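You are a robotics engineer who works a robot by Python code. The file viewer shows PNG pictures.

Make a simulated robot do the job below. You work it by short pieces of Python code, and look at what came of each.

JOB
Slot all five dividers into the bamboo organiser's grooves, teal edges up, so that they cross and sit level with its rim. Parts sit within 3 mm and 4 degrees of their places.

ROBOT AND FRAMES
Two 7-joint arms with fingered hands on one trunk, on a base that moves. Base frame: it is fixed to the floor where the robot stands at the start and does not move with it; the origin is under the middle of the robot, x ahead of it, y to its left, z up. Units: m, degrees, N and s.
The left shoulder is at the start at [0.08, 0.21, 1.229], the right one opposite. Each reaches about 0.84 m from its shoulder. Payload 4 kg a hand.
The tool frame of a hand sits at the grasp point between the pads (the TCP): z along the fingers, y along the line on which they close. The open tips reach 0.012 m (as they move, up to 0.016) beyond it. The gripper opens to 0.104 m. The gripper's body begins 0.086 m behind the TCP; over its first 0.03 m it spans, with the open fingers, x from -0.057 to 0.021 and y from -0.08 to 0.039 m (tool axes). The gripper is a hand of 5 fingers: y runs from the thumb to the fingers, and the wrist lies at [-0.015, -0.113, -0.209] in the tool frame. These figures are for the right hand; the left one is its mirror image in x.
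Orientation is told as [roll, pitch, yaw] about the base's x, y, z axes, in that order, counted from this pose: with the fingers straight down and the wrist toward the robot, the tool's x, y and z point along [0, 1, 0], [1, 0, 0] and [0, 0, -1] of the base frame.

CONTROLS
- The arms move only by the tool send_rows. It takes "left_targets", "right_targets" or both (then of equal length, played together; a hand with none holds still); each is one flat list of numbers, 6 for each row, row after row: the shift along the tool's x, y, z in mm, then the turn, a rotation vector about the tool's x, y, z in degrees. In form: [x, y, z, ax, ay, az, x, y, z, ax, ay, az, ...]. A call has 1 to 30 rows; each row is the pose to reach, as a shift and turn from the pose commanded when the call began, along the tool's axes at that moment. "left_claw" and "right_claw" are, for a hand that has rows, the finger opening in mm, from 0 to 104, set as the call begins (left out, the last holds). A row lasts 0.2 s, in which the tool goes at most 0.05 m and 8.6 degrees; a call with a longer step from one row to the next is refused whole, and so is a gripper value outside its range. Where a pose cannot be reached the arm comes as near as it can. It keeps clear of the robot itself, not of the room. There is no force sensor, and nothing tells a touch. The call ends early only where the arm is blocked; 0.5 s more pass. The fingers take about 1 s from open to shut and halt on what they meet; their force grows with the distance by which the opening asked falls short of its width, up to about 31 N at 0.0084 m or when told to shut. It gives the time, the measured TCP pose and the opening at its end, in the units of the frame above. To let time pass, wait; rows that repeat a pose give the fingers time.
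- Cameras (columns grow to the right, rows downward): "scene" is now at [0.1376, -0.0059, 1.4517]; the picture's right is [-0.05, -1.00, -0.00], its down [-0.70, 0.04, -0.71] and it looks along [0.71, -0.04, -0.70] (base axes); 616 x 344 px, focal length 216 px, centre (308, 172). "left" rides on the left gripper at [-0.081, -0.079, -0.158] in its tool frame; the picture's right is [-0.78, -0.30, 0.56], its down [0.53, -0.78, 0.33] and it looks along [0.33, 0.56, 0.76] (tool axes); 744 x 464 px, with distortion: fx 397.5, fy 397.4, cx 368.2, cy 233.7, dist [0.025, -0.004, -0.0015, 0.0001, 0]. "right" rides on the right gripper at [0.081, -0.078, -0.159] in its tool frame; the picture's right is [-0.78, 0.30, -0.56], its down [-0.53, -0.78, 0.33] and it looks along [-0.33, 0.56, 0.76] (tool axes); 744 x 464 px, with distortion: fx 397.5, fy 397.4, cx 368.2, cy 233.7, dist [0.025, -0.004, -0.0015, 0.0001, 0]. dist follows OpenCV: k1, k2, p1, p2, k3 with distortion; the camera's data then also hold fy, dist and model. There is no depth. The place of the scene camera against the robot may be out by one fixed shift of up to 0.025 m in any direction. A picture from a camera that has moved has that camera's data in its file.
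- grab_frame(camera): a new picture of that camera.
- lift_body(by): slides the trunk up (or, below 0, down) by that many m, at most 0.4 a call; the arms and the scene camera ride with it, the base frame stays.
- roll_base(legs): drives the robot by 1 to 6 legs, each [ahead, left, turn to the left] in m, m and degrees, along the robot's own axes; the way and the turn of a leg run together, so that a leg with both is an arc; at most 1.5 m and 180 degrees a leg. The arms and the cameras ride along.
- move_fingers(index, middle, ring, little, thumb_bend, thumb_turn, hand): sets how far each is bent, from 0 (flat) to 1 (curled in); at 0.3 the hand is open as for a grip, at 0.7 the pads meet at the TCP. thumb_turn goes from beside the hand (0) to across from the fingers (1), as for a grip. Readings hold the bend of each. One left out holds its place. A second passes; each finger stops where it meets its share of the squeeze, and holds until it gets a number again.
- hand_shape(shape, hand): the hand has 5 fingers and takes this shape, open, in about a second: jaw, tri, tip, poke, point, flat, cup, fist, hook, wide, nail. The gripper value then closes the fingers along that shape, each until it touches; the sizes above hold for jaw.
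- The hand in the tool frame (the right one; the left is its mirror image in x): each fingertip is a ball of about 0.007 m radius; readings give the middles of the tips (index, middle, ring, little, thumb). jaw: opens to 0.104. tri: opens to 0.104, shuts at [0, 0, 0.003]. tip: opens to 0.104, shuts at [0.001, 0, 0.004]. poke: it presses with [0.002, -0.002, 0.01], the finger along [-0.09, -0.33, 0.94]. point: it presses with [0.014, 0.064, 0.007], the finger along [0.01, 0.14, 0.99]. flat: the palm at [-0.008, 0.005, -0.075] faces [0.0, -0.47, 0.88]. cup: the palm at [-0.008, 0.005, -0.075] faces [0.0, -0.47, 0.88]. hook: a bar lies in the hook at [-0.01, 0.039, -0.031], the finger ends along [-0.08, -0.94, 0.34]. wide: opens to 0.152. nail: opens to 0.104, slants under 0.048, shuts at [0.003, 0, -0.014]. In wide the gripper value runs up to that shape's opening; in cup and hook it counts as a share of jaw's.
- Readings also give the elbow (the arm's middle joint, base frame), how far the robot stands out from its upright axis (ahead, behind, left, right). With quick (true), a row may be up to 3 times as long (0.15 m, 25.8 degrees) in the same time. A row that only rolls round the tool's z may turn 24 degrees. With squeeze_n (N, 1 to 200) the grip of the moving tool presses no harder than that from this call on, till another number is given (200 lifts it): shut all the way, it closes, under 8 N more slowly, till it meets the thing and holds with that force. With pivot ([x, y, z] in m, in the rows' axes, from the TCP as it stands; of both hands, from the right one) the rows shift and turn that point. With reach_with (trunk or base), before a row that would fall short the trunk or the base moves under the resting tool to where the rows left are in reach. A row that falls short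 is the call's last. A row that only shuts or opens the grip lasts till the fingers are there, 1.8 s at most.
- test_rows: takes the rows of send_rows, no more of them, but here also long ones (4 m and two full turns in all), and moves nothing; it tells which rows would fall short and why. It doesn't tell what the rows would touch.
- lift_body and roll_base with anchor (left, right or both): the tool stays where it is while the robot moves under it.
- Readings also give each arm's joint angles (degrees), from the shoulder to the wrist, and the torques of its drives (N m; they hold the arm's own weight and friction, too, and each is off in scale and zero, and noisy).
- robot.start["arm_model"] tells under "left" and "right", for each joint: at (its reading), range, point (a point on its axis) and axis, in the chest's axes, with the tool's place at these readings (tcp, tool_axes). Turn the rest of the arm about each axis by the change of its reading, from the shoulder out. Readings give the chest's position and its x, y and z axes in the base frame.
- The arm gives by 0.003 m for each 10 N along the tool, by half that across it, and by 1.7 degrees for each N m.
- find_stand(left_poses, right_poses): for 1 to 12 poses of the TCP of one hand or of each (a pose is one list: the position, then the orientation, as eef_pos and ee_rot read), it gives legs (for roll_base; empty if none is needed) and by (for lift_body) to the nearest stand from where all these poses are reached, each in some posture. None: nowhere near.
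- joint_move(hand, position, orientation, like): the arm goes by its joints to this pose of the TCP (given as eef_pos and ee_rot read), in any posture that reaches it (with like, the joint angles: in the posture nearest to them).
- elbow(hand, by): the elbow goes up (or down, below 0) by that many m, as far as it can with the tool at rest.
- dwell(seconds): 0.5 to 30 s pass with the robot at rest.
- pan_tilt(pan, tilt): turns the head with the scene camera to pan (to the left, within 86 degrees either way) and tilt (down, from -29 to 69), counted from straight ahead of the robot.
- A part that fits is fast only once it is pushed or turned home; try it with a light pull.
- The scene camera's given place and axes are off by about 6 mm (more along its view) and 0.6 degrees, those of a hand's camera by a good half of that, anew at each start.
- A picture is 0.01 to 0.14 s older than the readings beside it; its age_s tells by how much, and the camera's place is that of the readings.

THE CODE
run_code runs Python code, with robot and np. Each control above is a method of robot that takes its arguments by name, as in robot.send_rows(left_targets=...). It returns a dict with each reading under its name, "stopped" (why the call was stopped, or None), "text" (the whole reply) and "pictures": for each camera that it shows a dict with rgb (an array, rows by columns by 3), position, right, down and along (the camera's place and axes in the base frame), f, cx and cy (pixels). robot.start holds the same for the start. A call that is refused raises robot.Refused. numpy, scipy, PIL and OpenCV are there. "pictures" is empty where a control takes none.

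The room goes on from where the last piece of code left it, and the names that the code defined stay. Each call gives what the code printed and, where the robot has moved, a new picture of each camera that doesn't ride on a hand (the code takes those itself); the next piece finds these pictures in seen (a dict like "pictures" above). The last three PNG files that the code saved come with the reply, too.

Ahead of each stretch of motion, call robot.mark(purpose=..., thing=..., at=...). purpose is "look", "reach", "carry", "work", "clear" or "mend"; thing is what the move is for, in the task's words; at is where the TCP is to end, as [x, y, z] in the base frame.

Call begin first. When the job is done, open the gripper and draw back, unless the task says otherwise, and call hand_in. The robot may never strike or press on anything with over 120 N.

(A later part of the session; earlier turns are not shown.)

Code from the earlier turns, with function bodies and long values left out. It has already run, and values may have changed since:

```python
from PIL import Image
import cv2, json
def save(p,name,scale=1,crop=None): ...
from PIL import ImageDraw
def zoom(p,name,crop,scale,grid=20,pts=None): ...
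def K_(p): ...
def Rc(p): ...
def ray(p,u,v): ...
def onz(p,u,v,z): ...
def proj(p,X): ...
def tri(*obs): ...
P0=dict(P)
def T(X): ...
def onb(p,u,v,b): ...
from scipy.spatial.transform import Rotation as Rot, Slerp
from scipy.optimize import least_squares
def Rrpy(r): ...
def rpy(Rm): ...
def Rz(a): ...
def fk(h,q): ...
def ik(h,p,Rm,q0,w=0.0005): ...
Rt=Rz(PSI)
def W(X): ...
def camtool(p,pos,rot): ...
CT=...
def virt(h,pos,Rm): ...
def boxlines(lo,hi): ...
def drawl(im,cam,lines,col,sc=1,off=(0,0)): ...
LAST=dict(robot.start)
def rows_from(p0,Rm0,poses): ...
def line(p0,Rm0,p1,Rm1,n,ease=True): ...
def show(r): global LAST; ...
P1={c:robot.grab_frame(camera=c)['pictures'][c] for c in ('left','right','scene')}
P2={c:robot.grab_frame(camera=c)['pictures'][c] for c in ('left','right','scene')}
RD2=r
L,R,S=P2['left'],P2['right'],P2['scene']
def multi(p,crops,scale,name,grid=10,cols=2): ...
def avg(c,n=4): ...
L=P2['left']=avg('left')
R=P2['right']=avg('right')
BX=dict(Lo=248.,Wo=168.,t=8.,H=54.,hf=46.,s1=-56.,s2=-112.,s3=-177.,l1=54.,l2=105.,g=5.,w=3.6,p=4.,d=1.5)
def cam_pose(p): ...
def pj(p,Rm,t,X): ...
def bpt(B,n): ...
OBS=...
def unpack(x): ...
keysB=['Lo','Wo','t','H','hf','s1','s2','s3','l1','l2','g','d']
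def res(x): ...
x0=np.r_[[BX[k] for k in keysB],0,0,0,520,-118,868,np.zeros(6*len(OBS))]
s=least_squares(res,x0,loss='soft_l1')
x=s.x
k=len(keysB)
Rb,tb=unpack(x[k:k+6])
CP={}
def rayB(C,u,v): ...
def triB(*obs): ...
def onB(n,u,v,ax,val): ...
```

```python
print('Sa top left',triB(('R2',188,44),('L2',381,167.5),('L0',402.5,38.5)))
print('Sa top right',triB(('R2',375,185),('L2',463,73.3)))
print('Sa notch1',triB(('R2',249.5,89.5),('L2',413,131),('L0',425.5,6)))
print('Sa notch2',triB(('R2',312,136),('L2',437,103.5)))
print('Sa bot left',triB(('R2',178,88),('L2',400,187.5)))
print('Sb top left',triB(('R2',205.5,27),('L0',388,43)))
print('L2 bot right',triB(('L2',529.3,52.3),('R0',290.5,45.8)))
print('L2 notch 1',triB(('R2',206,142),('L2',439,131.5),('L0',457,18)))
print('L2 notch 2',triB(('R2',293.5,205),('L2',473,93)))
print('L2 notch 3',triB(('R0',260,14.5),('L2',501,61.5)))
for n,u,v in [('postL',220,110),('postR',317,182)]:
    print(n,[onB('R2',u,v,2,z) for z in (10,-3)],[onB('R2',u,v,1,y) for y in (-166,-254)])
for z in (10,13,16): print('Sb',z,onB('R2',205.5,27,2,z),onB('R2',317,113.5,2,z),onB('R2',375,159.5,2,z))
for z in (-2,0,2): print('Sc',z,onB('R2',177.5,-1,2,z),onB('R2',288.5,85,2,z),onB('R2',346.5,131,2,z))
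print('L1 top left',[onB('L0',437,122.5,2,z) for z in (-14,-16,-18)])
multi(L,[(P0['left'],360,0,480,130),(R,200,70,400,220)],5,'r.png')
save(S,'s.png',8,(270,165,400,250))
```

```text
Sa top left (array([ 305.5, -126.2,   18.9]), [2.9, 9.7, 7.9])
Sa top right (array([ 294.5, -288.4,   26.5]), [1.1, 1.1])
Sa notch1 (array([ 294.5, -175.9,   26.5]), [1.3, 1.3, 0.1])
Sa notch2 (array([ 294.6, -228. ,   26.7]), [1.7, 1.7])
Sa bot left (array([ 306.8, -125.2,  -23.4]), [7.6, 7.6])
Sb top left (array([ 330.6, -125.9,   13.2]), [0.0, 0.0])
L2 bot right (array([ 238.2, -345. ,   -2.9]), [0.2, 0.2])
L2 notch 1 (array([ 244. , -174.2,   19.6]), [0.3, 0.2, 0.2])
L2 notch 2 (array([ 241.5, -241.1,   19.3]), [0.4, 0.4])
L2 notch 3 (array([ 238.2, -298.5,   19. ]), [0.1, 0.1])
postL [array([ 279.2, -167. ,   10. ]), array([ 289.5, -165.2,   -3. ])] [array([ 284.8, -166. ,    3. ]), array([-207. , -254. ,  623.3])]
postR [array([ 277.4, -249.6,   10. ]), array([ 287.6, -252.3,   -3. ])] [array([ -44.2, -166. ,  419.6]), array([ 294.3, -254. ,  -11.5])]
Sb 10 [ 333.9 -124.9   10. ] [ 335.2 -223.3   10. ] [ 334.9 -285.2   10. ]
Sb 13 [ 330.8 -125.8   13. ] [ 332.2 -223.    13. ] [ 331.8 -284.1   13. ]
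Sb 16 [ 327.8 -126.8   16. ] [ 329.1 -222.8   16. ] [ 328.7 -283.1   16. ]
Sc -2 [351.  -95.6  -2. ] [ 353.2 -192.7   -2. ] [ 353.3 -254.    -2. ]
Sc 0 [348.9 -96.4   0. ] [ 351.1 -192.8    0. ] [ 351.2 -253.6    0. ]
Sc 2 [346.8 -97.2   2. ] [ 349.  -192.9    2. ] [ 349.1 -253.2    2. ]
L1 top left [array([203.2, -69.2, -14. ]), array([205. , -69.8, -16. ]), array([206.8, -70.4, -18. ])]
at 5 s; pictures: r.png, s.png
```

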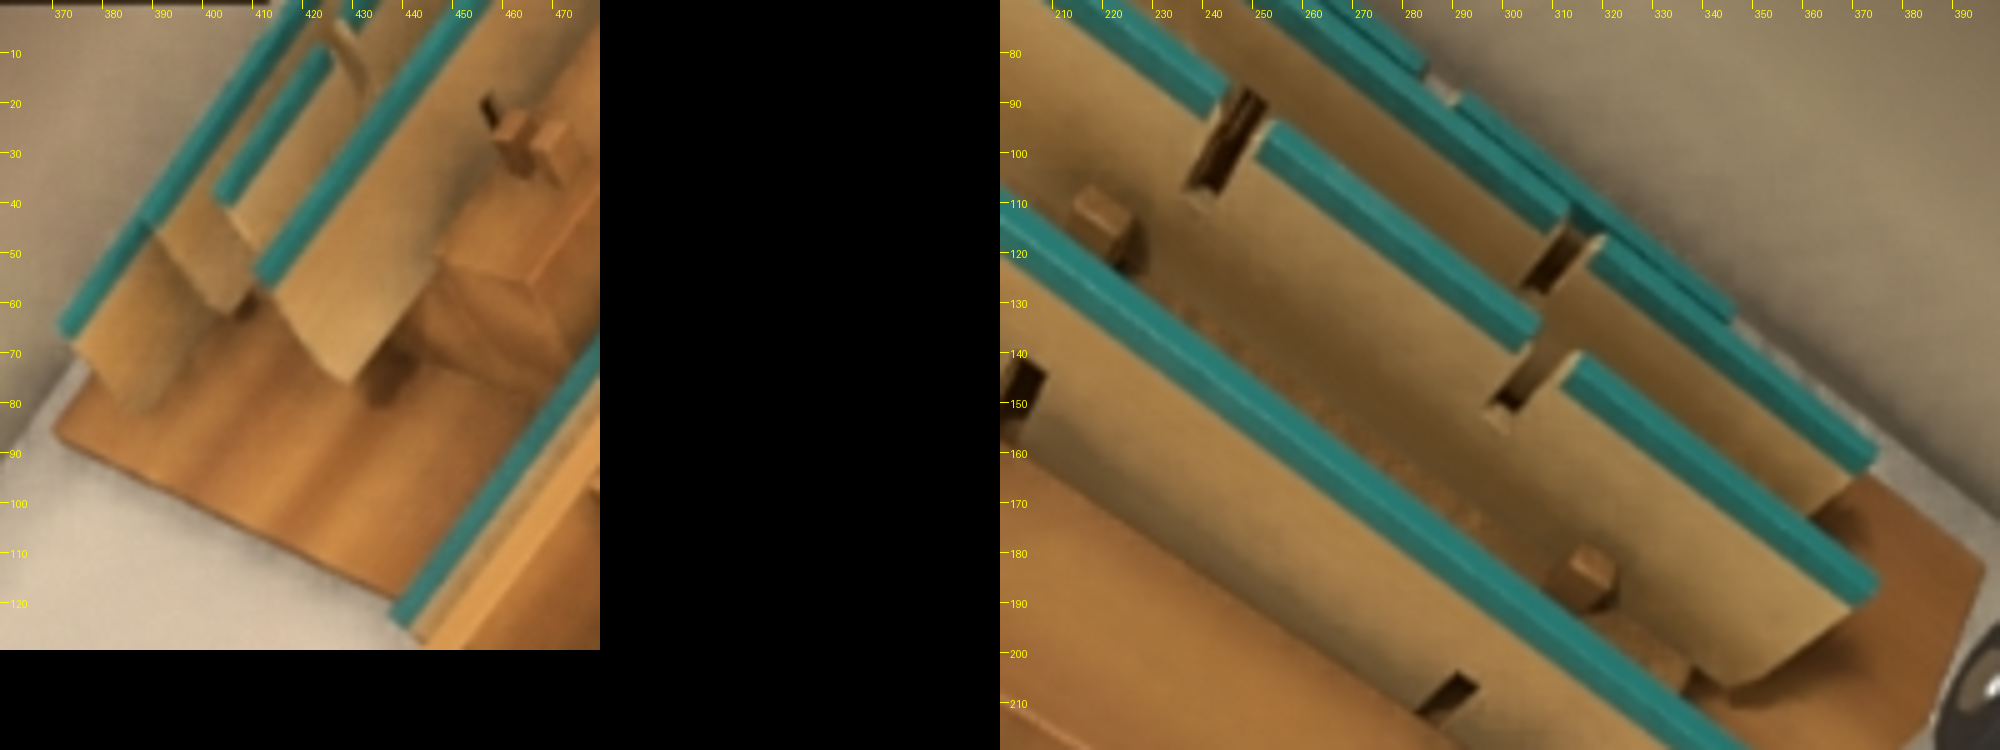

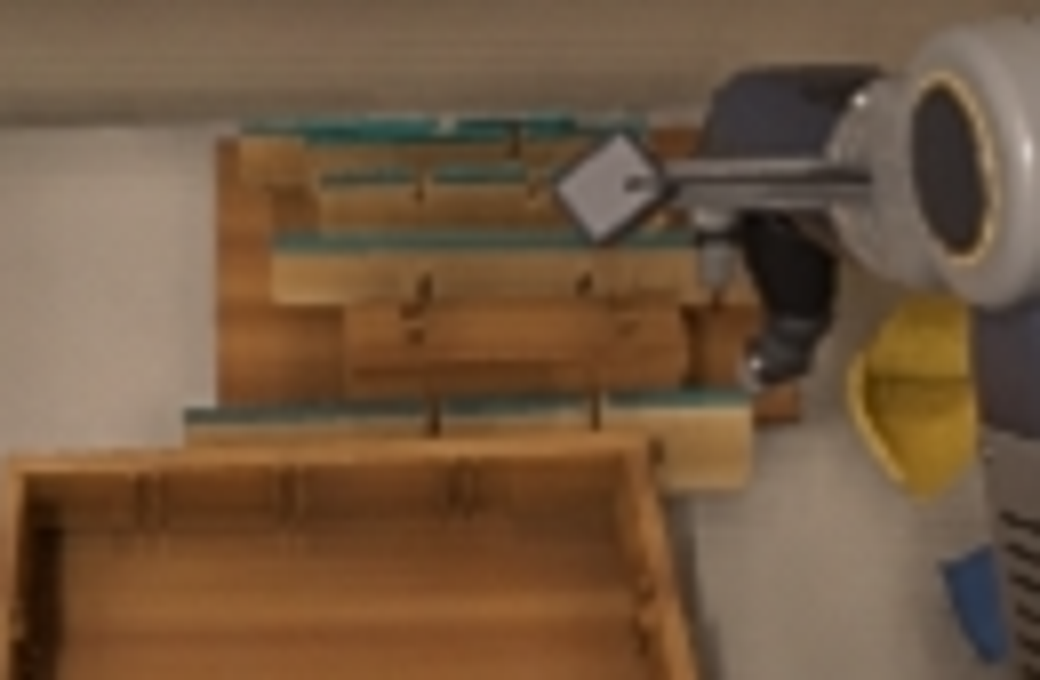

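```python
tR=np.array([81.3,-78.2,-158.7]);RR=CT['right'][1]
CH=(R,RR,tR)
tips=np.array(RD2['right_fingertips'])*1000
print(pj(*CH,tips))
zoom(R,'r.png',(300,140,560,450),4.5,grid=10,pts=pj(*CH,tips))
for n,u,v,x in [('DIP cap',367,240,15),('PIP cap',398,206,19),('MCP',470,190,14),('th IP cap',338,374,9),('th mcp',395,395,0),('th out1',332,398,0),('th out2',375,415,0),('th out3',410,432,0),('th out4',510,398,0),('ix out1',345,265,6),('ix out2',366,228,8),('ix out3',402,192,11),('ix out4',470,163,14)]:
    print(n,onB(CH,u,v,0,x))
zoom(L,'l.png',(0,0,330,200),4,grid=20)
```

```text
[[363.154  264.658 ]
 [388.1167 282.58  ]
 [415.4549 294.6834]
 [454.6116 299.2802]
 [344.0307 353.5665]]
DIP cap [15.  27.4 -9.4]
PIP cap [ 19.   32.7 -36.8]
MCP [ 14.   23.6 -76.1]
th IP cap [  9.  -37.7 -15.5]
th mcp [  0.  -43.  -43.2]
th out1 [  0.  -43.2   0.2]
th out2 [  0.  -49.6 -34.7]
th out3 [  0.  -54.2 -55.3]
th out4 [  0.  -44.7 -90.2]
ix out1 [ 6.  30.3 27.4]
ix out2 [ 8.  50.3 13.7]
ix out3 [ 11.   57.1 -20.2]
ix out4 [ 14.   40.1 -72.7]
at 5 s; pictures: r.png, l.png
```

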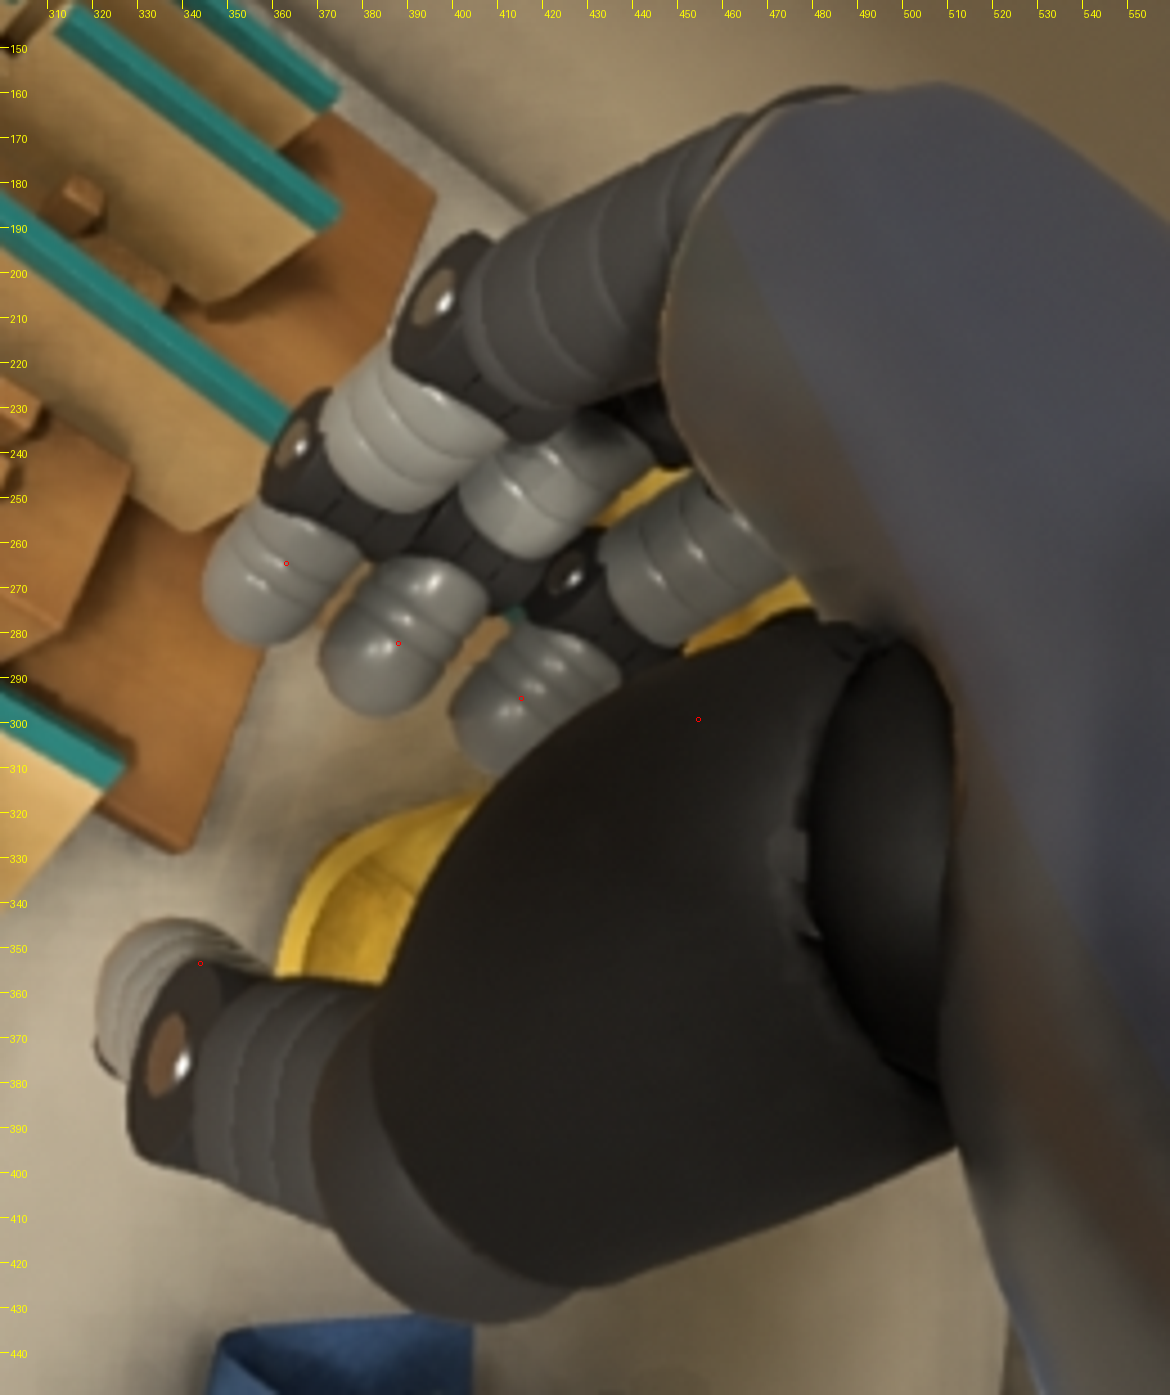

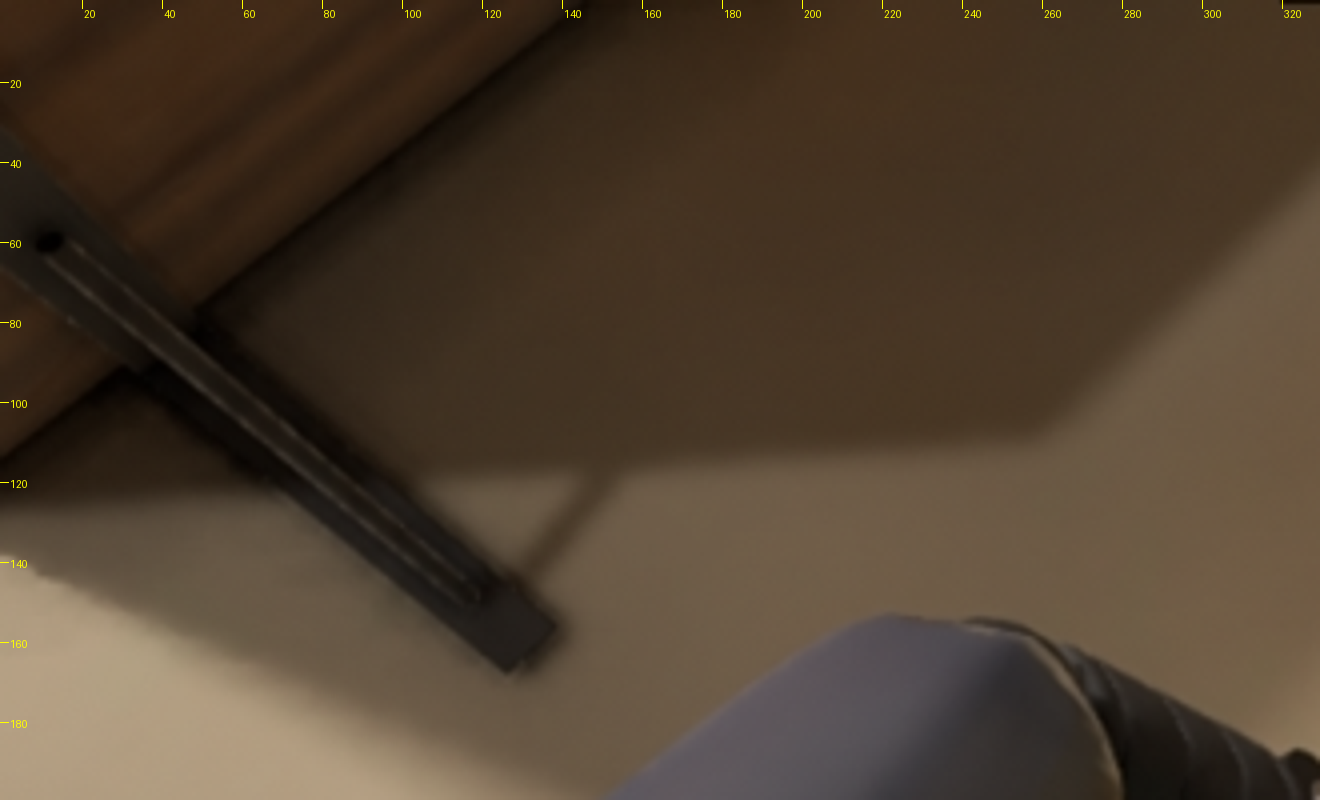

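```python
print('bracket',triB(('L0',129,60),('L2',127,167.5)),triB(('L0',137.5,45),('L2',138.5,156)))
xw=triB(('L0',129,60),('L2',127,167.5))[0][0]+3
print('underside',onB('L2',0,115,0,xw),onB('L2',143,1,0,xw))
# scene camera: correct with box corners
def fitcam(p,o,prior=(0.6,12)):
    Rm,t=cam_pose(p);Rm=Rb.T@Rm;t=Rb.T@(t-tb)
    X=np.array([bpt(BX,m) if isinstance(m,str) else m for m in o]);uv=np.array(list(o.values()))
    s=least_squares(lambda x:np.r_[((pj(p,unpack(x)[0]@Rm,t+x[3:],X)-uv)/0.5).ravel(),x[:3]/prior[0],x[3:]/prior[1]],np.zeros(6))
    print(s.x,np.abs(s.fun).max());return (p,unpack(s.x)[0]@Rm,t+s.x[3:])
CP['S0']=fitcam(P0['scene'],{'NL':(268.5,221.5),'FL':(251.7,185),'NR':(334.8,193.7),'FR':(313.5,164.5),'bNL':(269.5,228.5),'bNR':(334,202)})
zoom(S,'s.png',(160,60,540,310),4)
```

```text
bracket (array([400.6,  84.3, 218.9]), [0.1, 0.1]) (array([400.9,  66.1, 219.7]), [0.0, 0.0])
underside [403.6 123.1 327.8] [403.6 -66.8 329. ]
[-0.0327  0.0977 -0.2511 -3.5207  2.2859  5.8963] 1.4401945949123274
at 5 s; pictures: s.png
```

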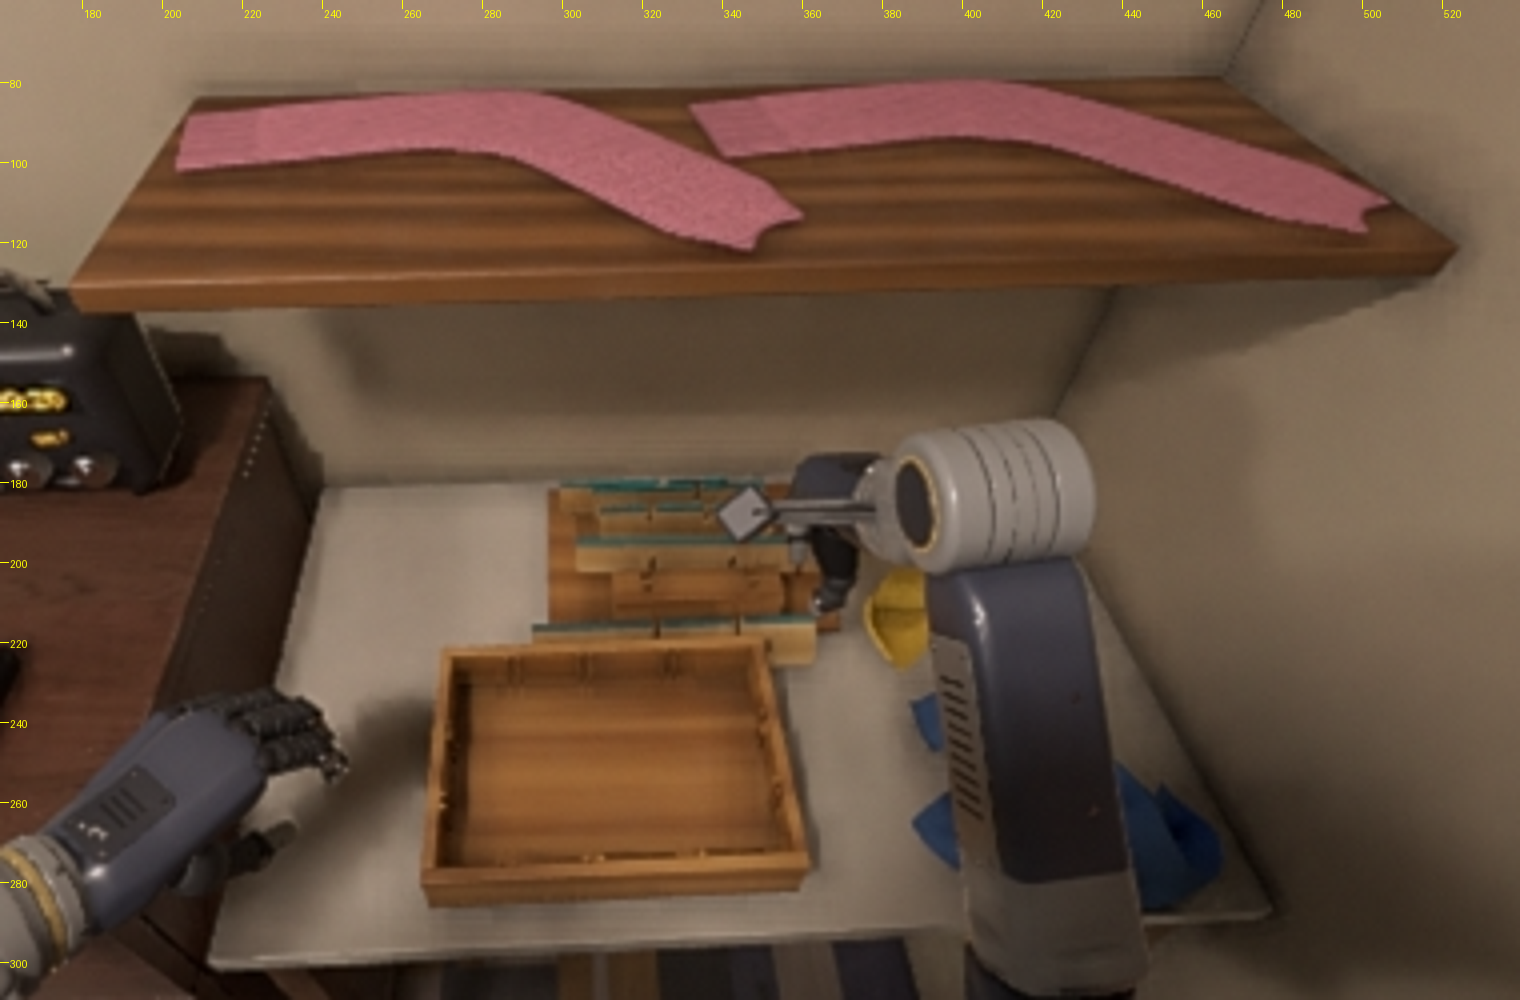

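```python
CP['S2']=fitcam(S,{'NL':(264.8,277.5),'FL':(269.5,221.3),'NR':(362.3,273),'FR':(350,219),'bNL':(266.5,285.5),'bNR':(359,281)})
print('shelf front under',triB(('S0',166.5,113),('S2',179,137)),triB(('S0',396.5,65),('S2',518,127.5)))
print('shelf front top',triB(('S0',163,107),('S2',177,131.5)))
print('wrist housing', [onB('S2',u,v,1,-282-15) for u,v in [(408,164),(408,199)]])
# box frame <-> base
def B2W(p): return Rt@(Rb@np.array(p,float)+tb)/1000
def W2B(p): return Rb.T@(Rt.T@np.array(p,float)*1000-tb)
RBW=Rt@Rb
def chestpose(r): return np.array(r['chest position']),np.array(r['chest axes']).T
def ikB(h,p,Rm,q0,lift=0,w=0.0005):
    c,A=chestpose(LAST);c=c+[0,0,lift]
    q,e=ik(h,A.T@(B2W(p)-c),A.T@RBW@Rm,np.array(q0,float),w);pts=np.array([W2B(A@x+c) for x in fk(h,q)[2]]);return q,e,pts
print('tcp now',W2B(LAST['right_eef_pos']),'cam',CP['R2'][2],'shoulder',ikB('right',W2B(LAST['right_eef_pos']),Rrpy((0,0,0)),LAST['right_joint angles'])[2][[1,3,5]])
for lift in (0,0.08,0.15):
    q=np.array(LAST['right_joint angles']);print('lift',lift)
    for n,p,r in [('L2pick',(243,-228,34),(0,0,0)),('a',(150,-200,70),(0,0,30)),('b',(100,-160,60),(0,0,60)),('c',(80,-130,55),(0,0,90)),('d',(80,-130,50),(0,0,120)),('e',(90,-130,45),(0,0,150)),('f',(106,-130,40),(0,0,180)),('g',(106,-130,-5),(0,0,180))]:
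        q,e,pts=ikB('right',p,Rrpy(r),q,lift);print(n,q.round(0),round(e,3),'elb',pts[3].round(),'wr',pts[5].round())
```

```text
[ -0.2435  -0.9315  -0.2929 -13.6736   1.2738  -9.9685] 2.1809962240223513
shelf front under (array([163.8, 148.6, 337.3]), [4.8, 4.8]) (array([ 119.4, -518.8,  366. ]), [1.0, 1.0])
shelf front top (array([166.9, 149.5, 350.1]), [6.3, 6.3])
wrist housing [array([  65.6, -297. ,  328.2]), array([  23.9, -297. ,  279.2])]
tcp now [ 167.6084 -281.7704   90.3256] cam [  89.9184 -200.8716  248.7824] shoulder [[-261.1139 -307.0364  374.2807]
 [-161.2603 -321.5186   91.1185]
 [  54.0618 -296.8081  299.5298]]
lift 0
L2pick [  0.  30. -12.  85.  -2. -78.  13.] 0.0 elb [-129. -310.  104.] wr [ 129. -243.  243.]
a [  5.  22. -14. 104.  17. -90. -15.] 0.0 elb [-168. -319.   89.] wr [  59. -270.  279.]
b [  6.  20. -16. 104.  33. -96. -38.] 0.0 elb [-176. -321.   86.] wr [  56. -266.  269.]
c [   5.   27.  -18.   94.   46. -104.  -59.] 0.0 elb [-143. -321.   98.] wr [  95. -243.  264.]
d [   3.   36.  -22.   80.   55. -114.  -82.] 0.0 elb [ -98. -322.  122.] wr [ 150. -221.  259.]
e [   7.   51.  -45.   63.   71. -115. -104.] 0.0 elb [ -38. -346.  176.] wr [ 196. -174.  254.]
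f [   2.   66.  -69.   48.   85. -115. -132.] 0.0 elb [  10. -331.  246.] wr [ 219. -115.  249.]
g [   0.   63.  -71.   42.   83. -110. -136.] 0.0 elb [   4. -323.  233.] wr [ 219. -115.  204.]
lift 0.08
L2pick [  0.  24. -13.  76.  -3. -64.  14.] 0.0 elb [-155. -311.  173.] wr [ 129. -243.  243.]
a [  6.  13. -14.  97.  16. -75. -20.] 0.0 elb [-212. -316.  158.] wr [  59. -270.  279.]
b [  7.  12. -16.  97.  31. -83. -47.] 0.0 elb [-218. -317.  157.] wr [  56. -266.  269.]
c [  5.  20. -19.  87.  42. -93. -69.] 0.0 elb [-178. -320.  166.] wr [  95. -243.  264.]
d [   4.   31.  -23.   72.   49. -104.  -92.] 0.0 elb [-124. -322.  187.] wr [ 150. -221.  259.]
e [  -2.   43.  -29.   54.   52. -112. -117.] 0.0 elb [ -71. -309.  222.] wr [ 196. -174.  254.]
f [  -8.   54.  -40.   37.   52. -115. -144.] 0.0 elb [ -29. -283.  264.] wr [ 219. -115.  249.]
g [ -11.   54.  -41.   27.   51. -107. -150.] 0.0 elb [ -30. -271.  265.] wr [ 219. -115.  204.]
lift 0.15
L2pick [ -0.  23. -13.  65.  -5. -51.  16.] 0.0 elb [-164. -310.  240.] wr [ 129. -243.  243.]
a [  6.   9. -13.  88.  17. -62. -24.] 0.0 elb [-233. -314.  225.] wr [  59. -270.  279.]
b [  7.   8. -15.  87.  32. -72. -54.] 0.0 elb [-237. -315.  225.] wr [  56. -266.  269.]
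c [  5.  17. -19.  77.  41. -84. -77.] 0.0 elb [-194. -318.  231.] wr [  95. -243.  264.]
d [   3.   28.  -23.   61.   47.  -95. -101.] 0.0 elb [-134. -319.  252.] wr [ 150. -221.  259.]
e [  -4.   42.  -29.   41.   49. -102. -126.] 0.0 elb [ -75. -300.  288.] wr [ 196. -174.  254.]
f [ -15.   54.  -35.   18.   46. -103. -154.] 0.0 elb [ -33. -254.  336.] wr [ 219. -115.  249.]
g [ -20.   57.  -34.    2.   47.  -92. -161.] 0.036 elb [ -30. -230.  349.] wr [ 212. -118.  209.]
at 5 s; pictures: none, as the robot has not moved
```

```python
tR=np.array([80.4,-75.9,-160.8])
EST=[np.array([166.3,-281.4,88.5]),RBW.T@Rrpy(RD2['right_ee_rot'])]
print(rpy(EST[1]),rpy(CP['R2'][1]@RR.T))
LOG=[]
def rowsB(poses,E=None):
    E=E or EST
    return rows_from(E[0]/1000,E[1],[(np.array(p)/1000,Rm) for p,Rm in poses])
def steps(poses,E=None):
    E=E or EST;P_=[(E[0],E[1])]+list(poses)
    return max(np.linalg.norm(a[0]-b[0]) for a,b in zip(P_,P_[1:])),max(np.degrees(Rot.from_matrix(a[1].T@b[1]).magnitude()) for a,b in zip(P_,P_[1:]))
def showB(r):
    global LAST
    LAST=r
    print('t',r['time_s'],'stopped',r['stopped'],'chest',r['chest position'])
    print(' tcp',W2B(r['right_eef_pos']).round(1),rpy(RBW.T@Rrpy(r['right_ee_rot'])).round(2),'gap',r['right_finger_gap'],'q',r['right_joint angles'],'elb',W2B(r['right_elbow']).round())
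    print(' tips',(np.array(r['right_fingertips'])*1000).round(1).tolist(),r['right_bend'],'tq',r['right_joint torques'])
def go(poses,claw=None,**k):
    global EST
    a=dict(right_targets=rowsB(poses),**k)
    if claw is not None: a['right_claw']=claw
    r=robot.send_rows(**a);EST=[np.array(poses[-1][0],float),poses[-1][1]];showB(r)
    print(' est',EST[0].round(1),rpy(EST[1]).round(2))
    if r['stopped']: print(r['text'])
    return r
def mark(purpose,thing,p): robot.mark(purpose=purpose,thing=thing,at=[round(float(x),4) for x in B2W(p)])
def snap(name,n=3):
    d={c:avg(c,n) for c in ('left','right')};d['rd']=LAST;d['est']=[EST[0].copy(),EST[1].copy()];SN[name]=d;return d
SN={}
mark('reach','short divider with two top notches',(295,-193,21))
go(line(EST[0],EST[1],np.array([295,-193,58.]),Rrpy((0,0,-0.3)),6),claw=22)
d=snap('a_pre');save(d['left'],'l.png',2);save(d['right'],'r.png',2)
```

```text
[0.0956 0.1348 0.6633] [0.0407 0.0083 0.3358]
t 7.1 stopped None chest [0.2514, -0.1232, 1.2286]
 tcp [ 296.1 -191.1   60.9] [-0.1   0.23 -0.04] gap 0.0221 q [-4.7, 42.1, -12.6, 71.2, -2.2, -77.2, 17.5] elb [ -74. -296.  139.]
 tips [[6.0, 18.6, 4.0], [-11.5, 18.6, 5.0], [-26.9, 19.4, 0.0], [-43.4, 21.5, -12.4], [-0.8, -18.2, 3.0]] [0.62, 0.61, 0.62, 0.61, 0.62, 1.0] tq [0.82, 19.15, 0.34, 4.21, -0.46, 0.96, -0.01]
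 est [ 295. -193.   58.] [ 0.   0.  -0.3]
at 7 s; pictures: scene, l.png, r.png
```

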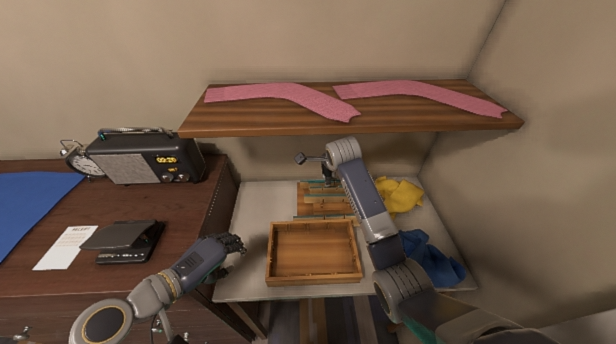

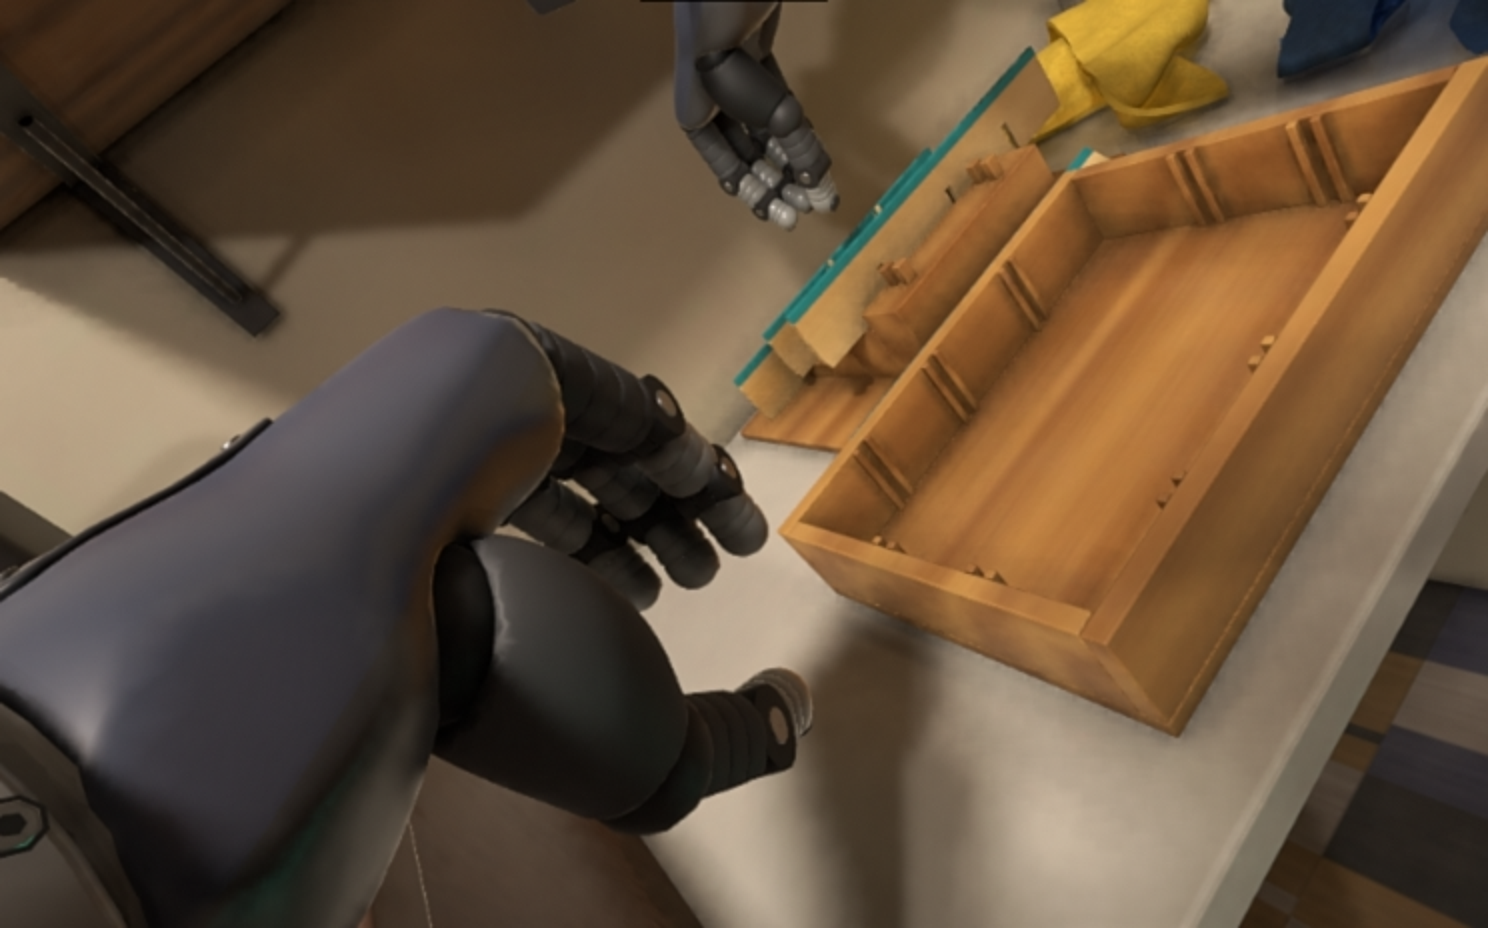

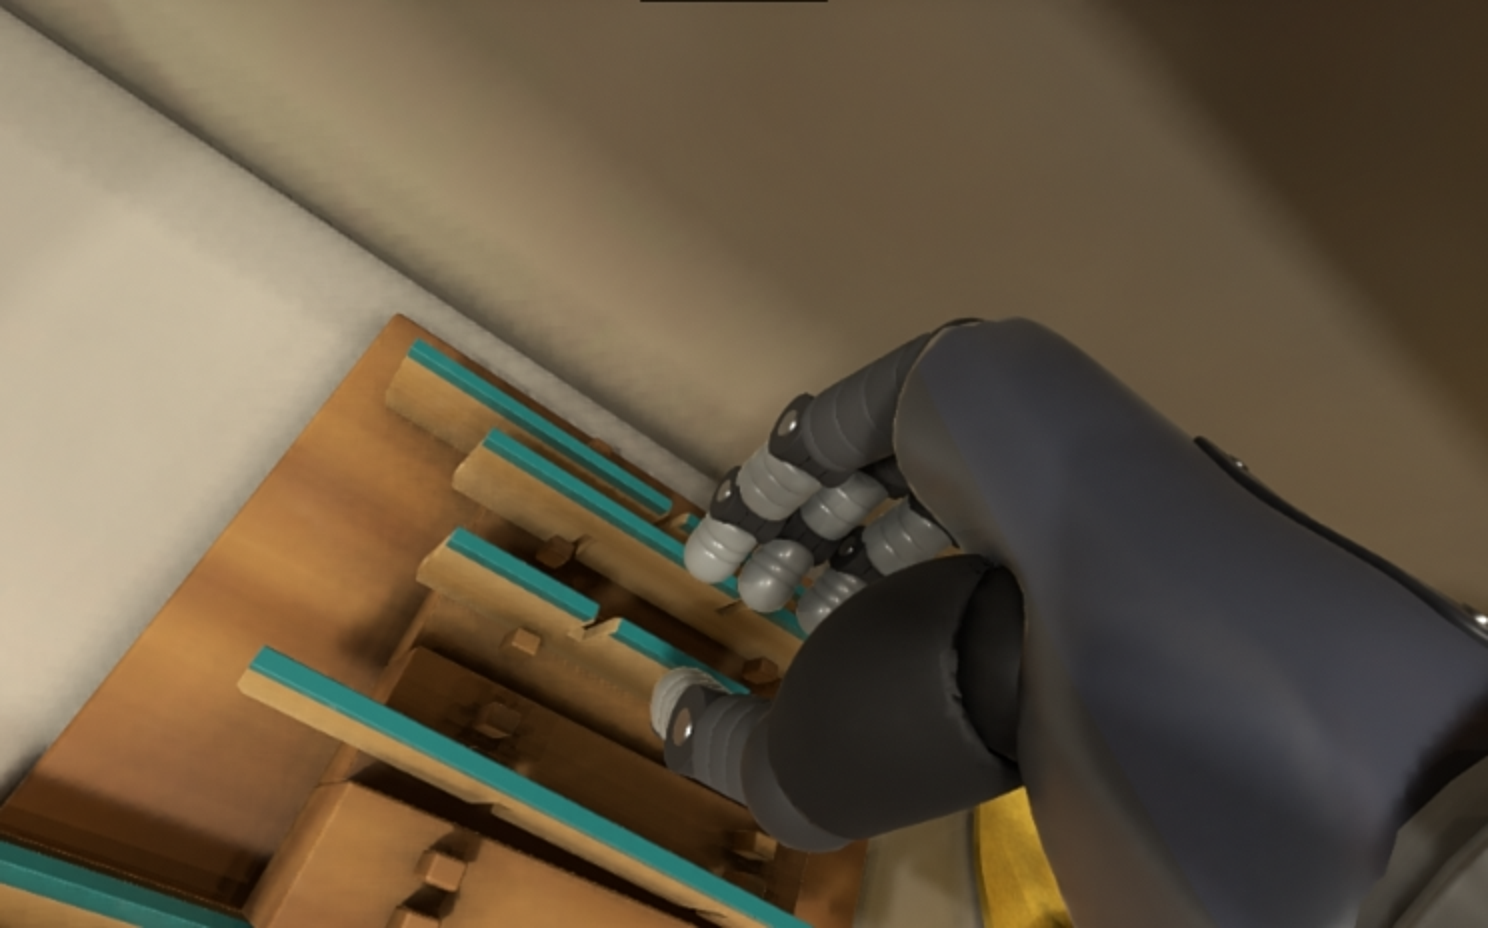

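```python
def camR(E,p): return (p,E[1]@RR,E[0]+E[1]@tR)
def plate(x0,y0,x1,y1,zt,h=42,t=4):
    a=np.array([x0,y0,0.]);b=np.array([x1,y1,0.]);n=np.cross(b-a,[0,0,1]);n=n/np.linalg.norm(n)*t/2
    V={(i,j,k):(a,b)[i]+n*(2*j-1)+[0,0,zt-h*k] for i in (0,1) for j in (0,1) for k in (0,1)}
    return [(V[u],V[v]) for u in V for v in V if u<v and sum(abs(np.array(u)-v))==1]
def over(C,name,crop,sc,lines=(),pts=(),circ=(),grid=10):
    zoom(C[0],name,crop,sc,grid);im=Image.open(name).copy();d=ImageDraw.Draw(im);off=np.array(crop[:2])
    for a,b in lines:
        X=np.linspace(a,b,10)
        if ((X-C[2])@C[1][:,2]).min()<20: continue
        uv=(pj(*C,X)-off+0.5)*sc;d.line([tuple(x) for x in uv],fill=(255,0,255))
    for X in pts:
        x,y=(pj(*C,X)[0]-off+0.5)*sc;d.ellipse([x-2,y-2,x+2,y+2],outline=(255,0,0))
    for X in circ:
        x,y=(pj(*C,X)[0]-off+0.5)*sc;rr=7*397.5/((X-C[2])@C[1][:,2])*sc;d.ellipse([x-rr,y-rr,x+rr,y+rr],outline=(255,0,0))
    im.save(name)
def tipsB(r,E): return np.array(r['right_fingertips'])*1000@E[1].T+E[0]
rack=plate(248.5,-109.6,238.5,-345.5,40)+plate(295.3,-130.3,294.5,-288.4,26)+plate(330.6,-125.9,331.6,-284,13)+plate(348.5,-96.6,350.8,-253.6,0.5)
d=SN['a_pre']
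over(camR(EST,d['right']),'r.png',(100,140,440,464),4,rack,circ=tipsB(LAST,EST))
CL=(d['left'],)+CP['L2'][1:]
over(CL,'l.png',(320,0,540,220),6,rack,circ=tipsB(LAST,EST))
```

```text
at 7 s; pictures: r.png, l.png
```

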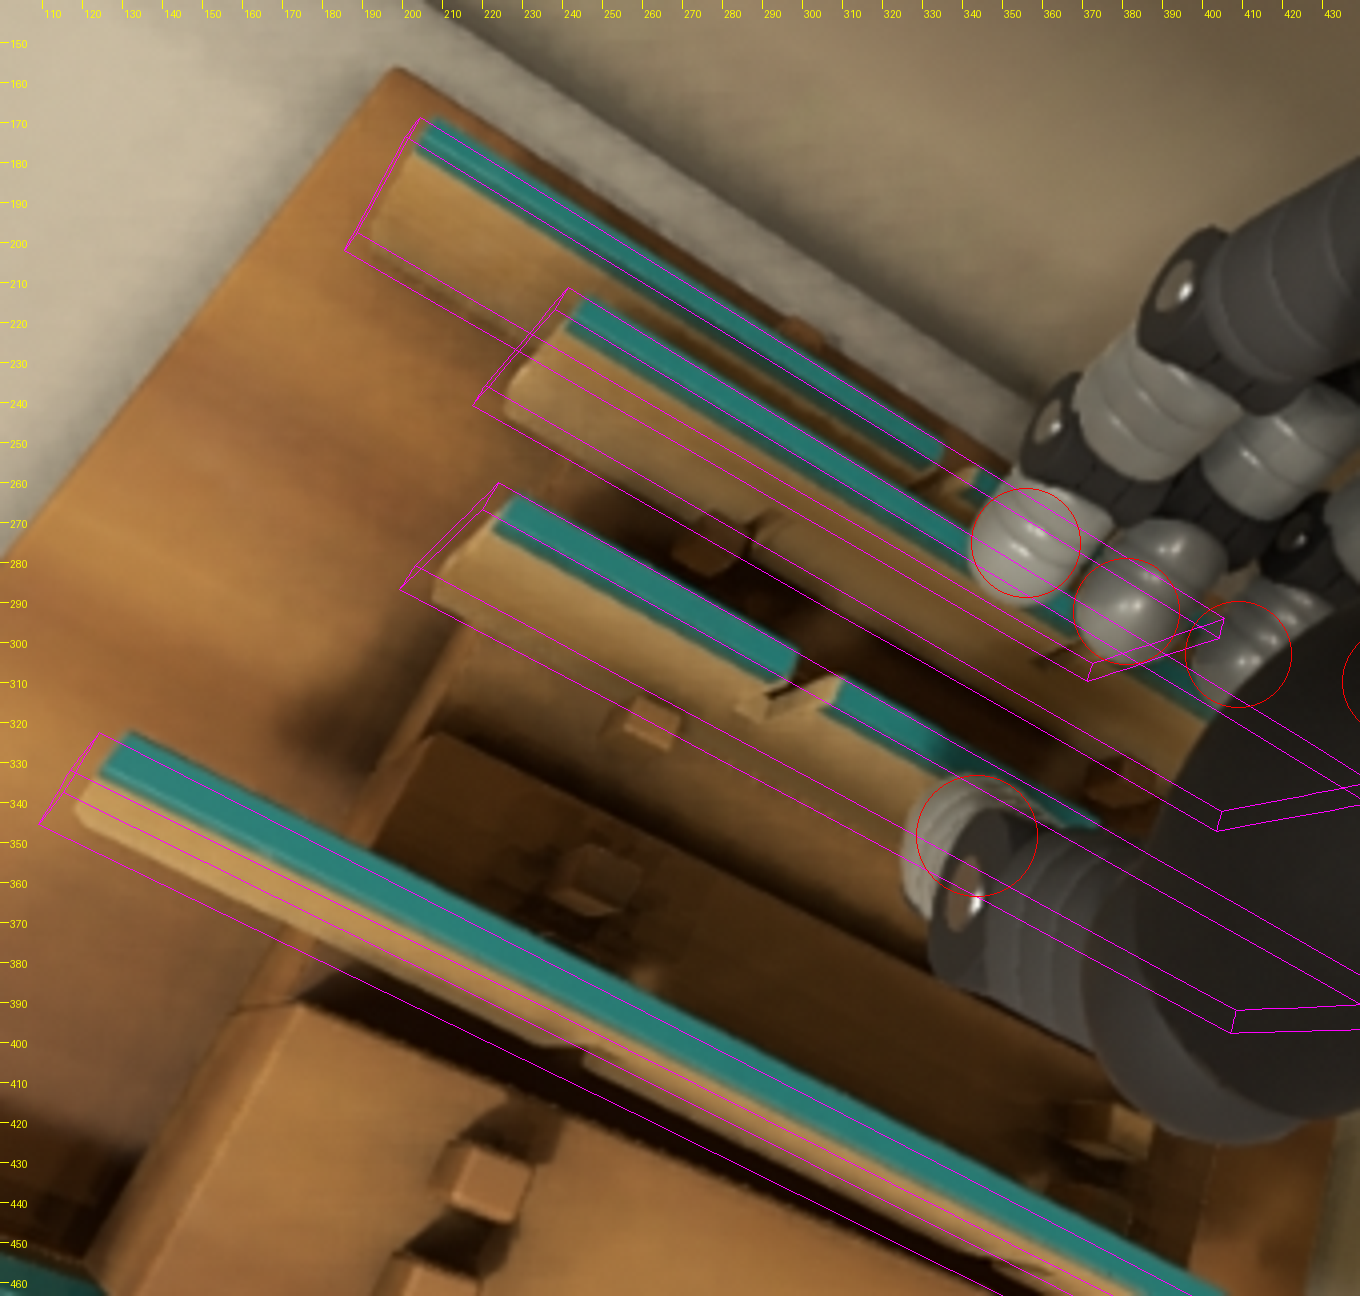

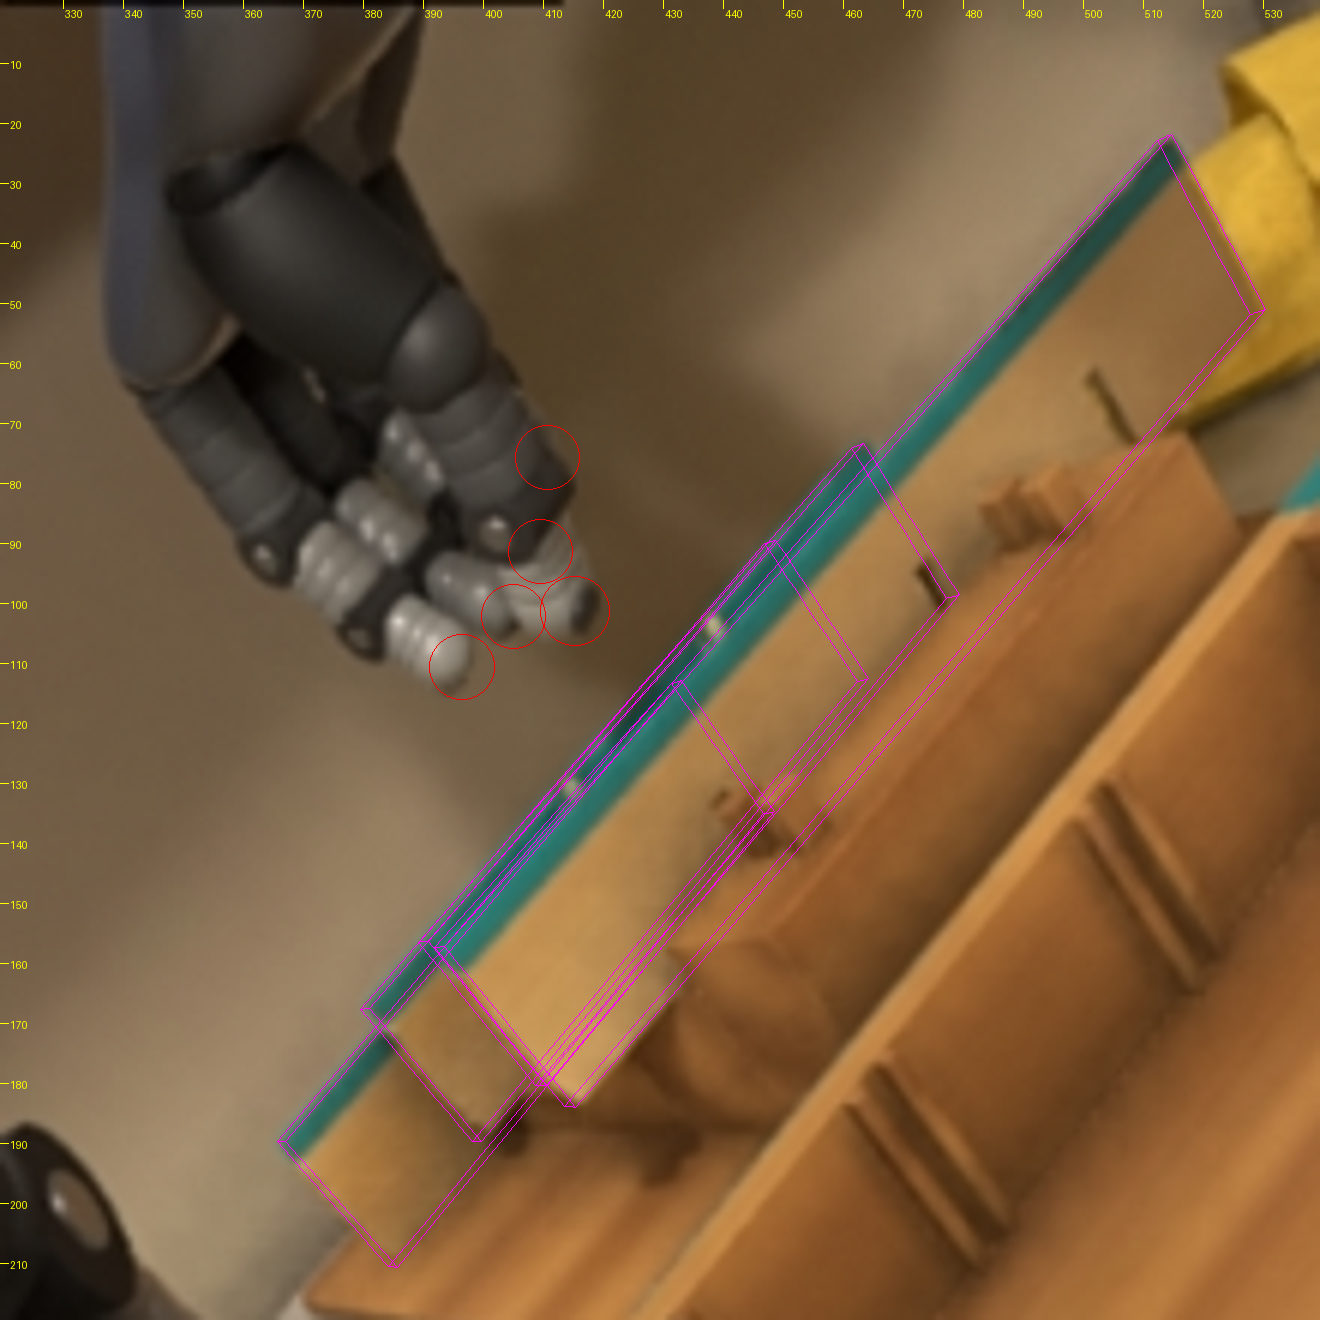

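```python
EST[0]=np.array([296,-191,60.5])
go(line(EST[0],EST[1],np.array([295,-193,21.]),EST[1],4))
go([(EST[0],EST[1])],claw=0)
d=snap('a_grip')
over(camR(EST,d['right']),'r.png',(100,140,440,464),4,rack,circ=tipsB(LAST,EST))
CL=(d['left'],)+CP['L2'][1:]
over(CL,'l.png',(320,0,540,220),6,[],circ=tipsB(LAST,EST))
```

```text
t 8.3 stopped None chest [0.2514, -0.1231, 1.2286]
 tcp [ 293.6 -193.6   20.6] [-0.2   0.03 -0.14] gap 0.0221 q [-4.4, 38.3, -12.9, 69.0, -3.1, -71.1, 18.0] elb [ -88. -295.  127.]
 tips [[6.0, 18.6, 4.0], [-11.5, 18.6, 5.0], [-26.9, 19.4, 0.0], [-43.4, 21.5, -12.4], [-0.8, -18.2, 3.0]] [0.62, 0.61, 0.62, 0.61, 0.62, 1.0] tq [0.42, 19.66, 0.41, 4.15, -0.33, 0.92, -0.04]
 est [ 295. -193.   21.] [ 0.   0.  -0.3]
t 9.9 stopped None chest [0.2509, -0.123, 1.2275]
 tcp [ 295.5 -193.    20.9] [-0.4  -0.07  0.16] gap 0.0006 q [-4.4, 38.4, -12.9, 69.0, -3.0, -70.8, 17.8] elb [ -88. -295.  127.]
 tips [[5.1, 5.7, 3.5], [-12.0, 6.9, 4.7], [-27.9, 5.8, 0.3], [-42.8, 4.3, -11.8], [-0.3, -6.0, 2.0]] [0.7, 0.7, 0.7, 0.71, 0.69, 1.0] tq [0.28, 16.68, 0.43, 4.28, -0.04, 0.22, 0.06]
 est [ 295. -193.   21.] [ 0.   0.  -0.3]
at 10 s; pictures: scene, r.png, l.png
```

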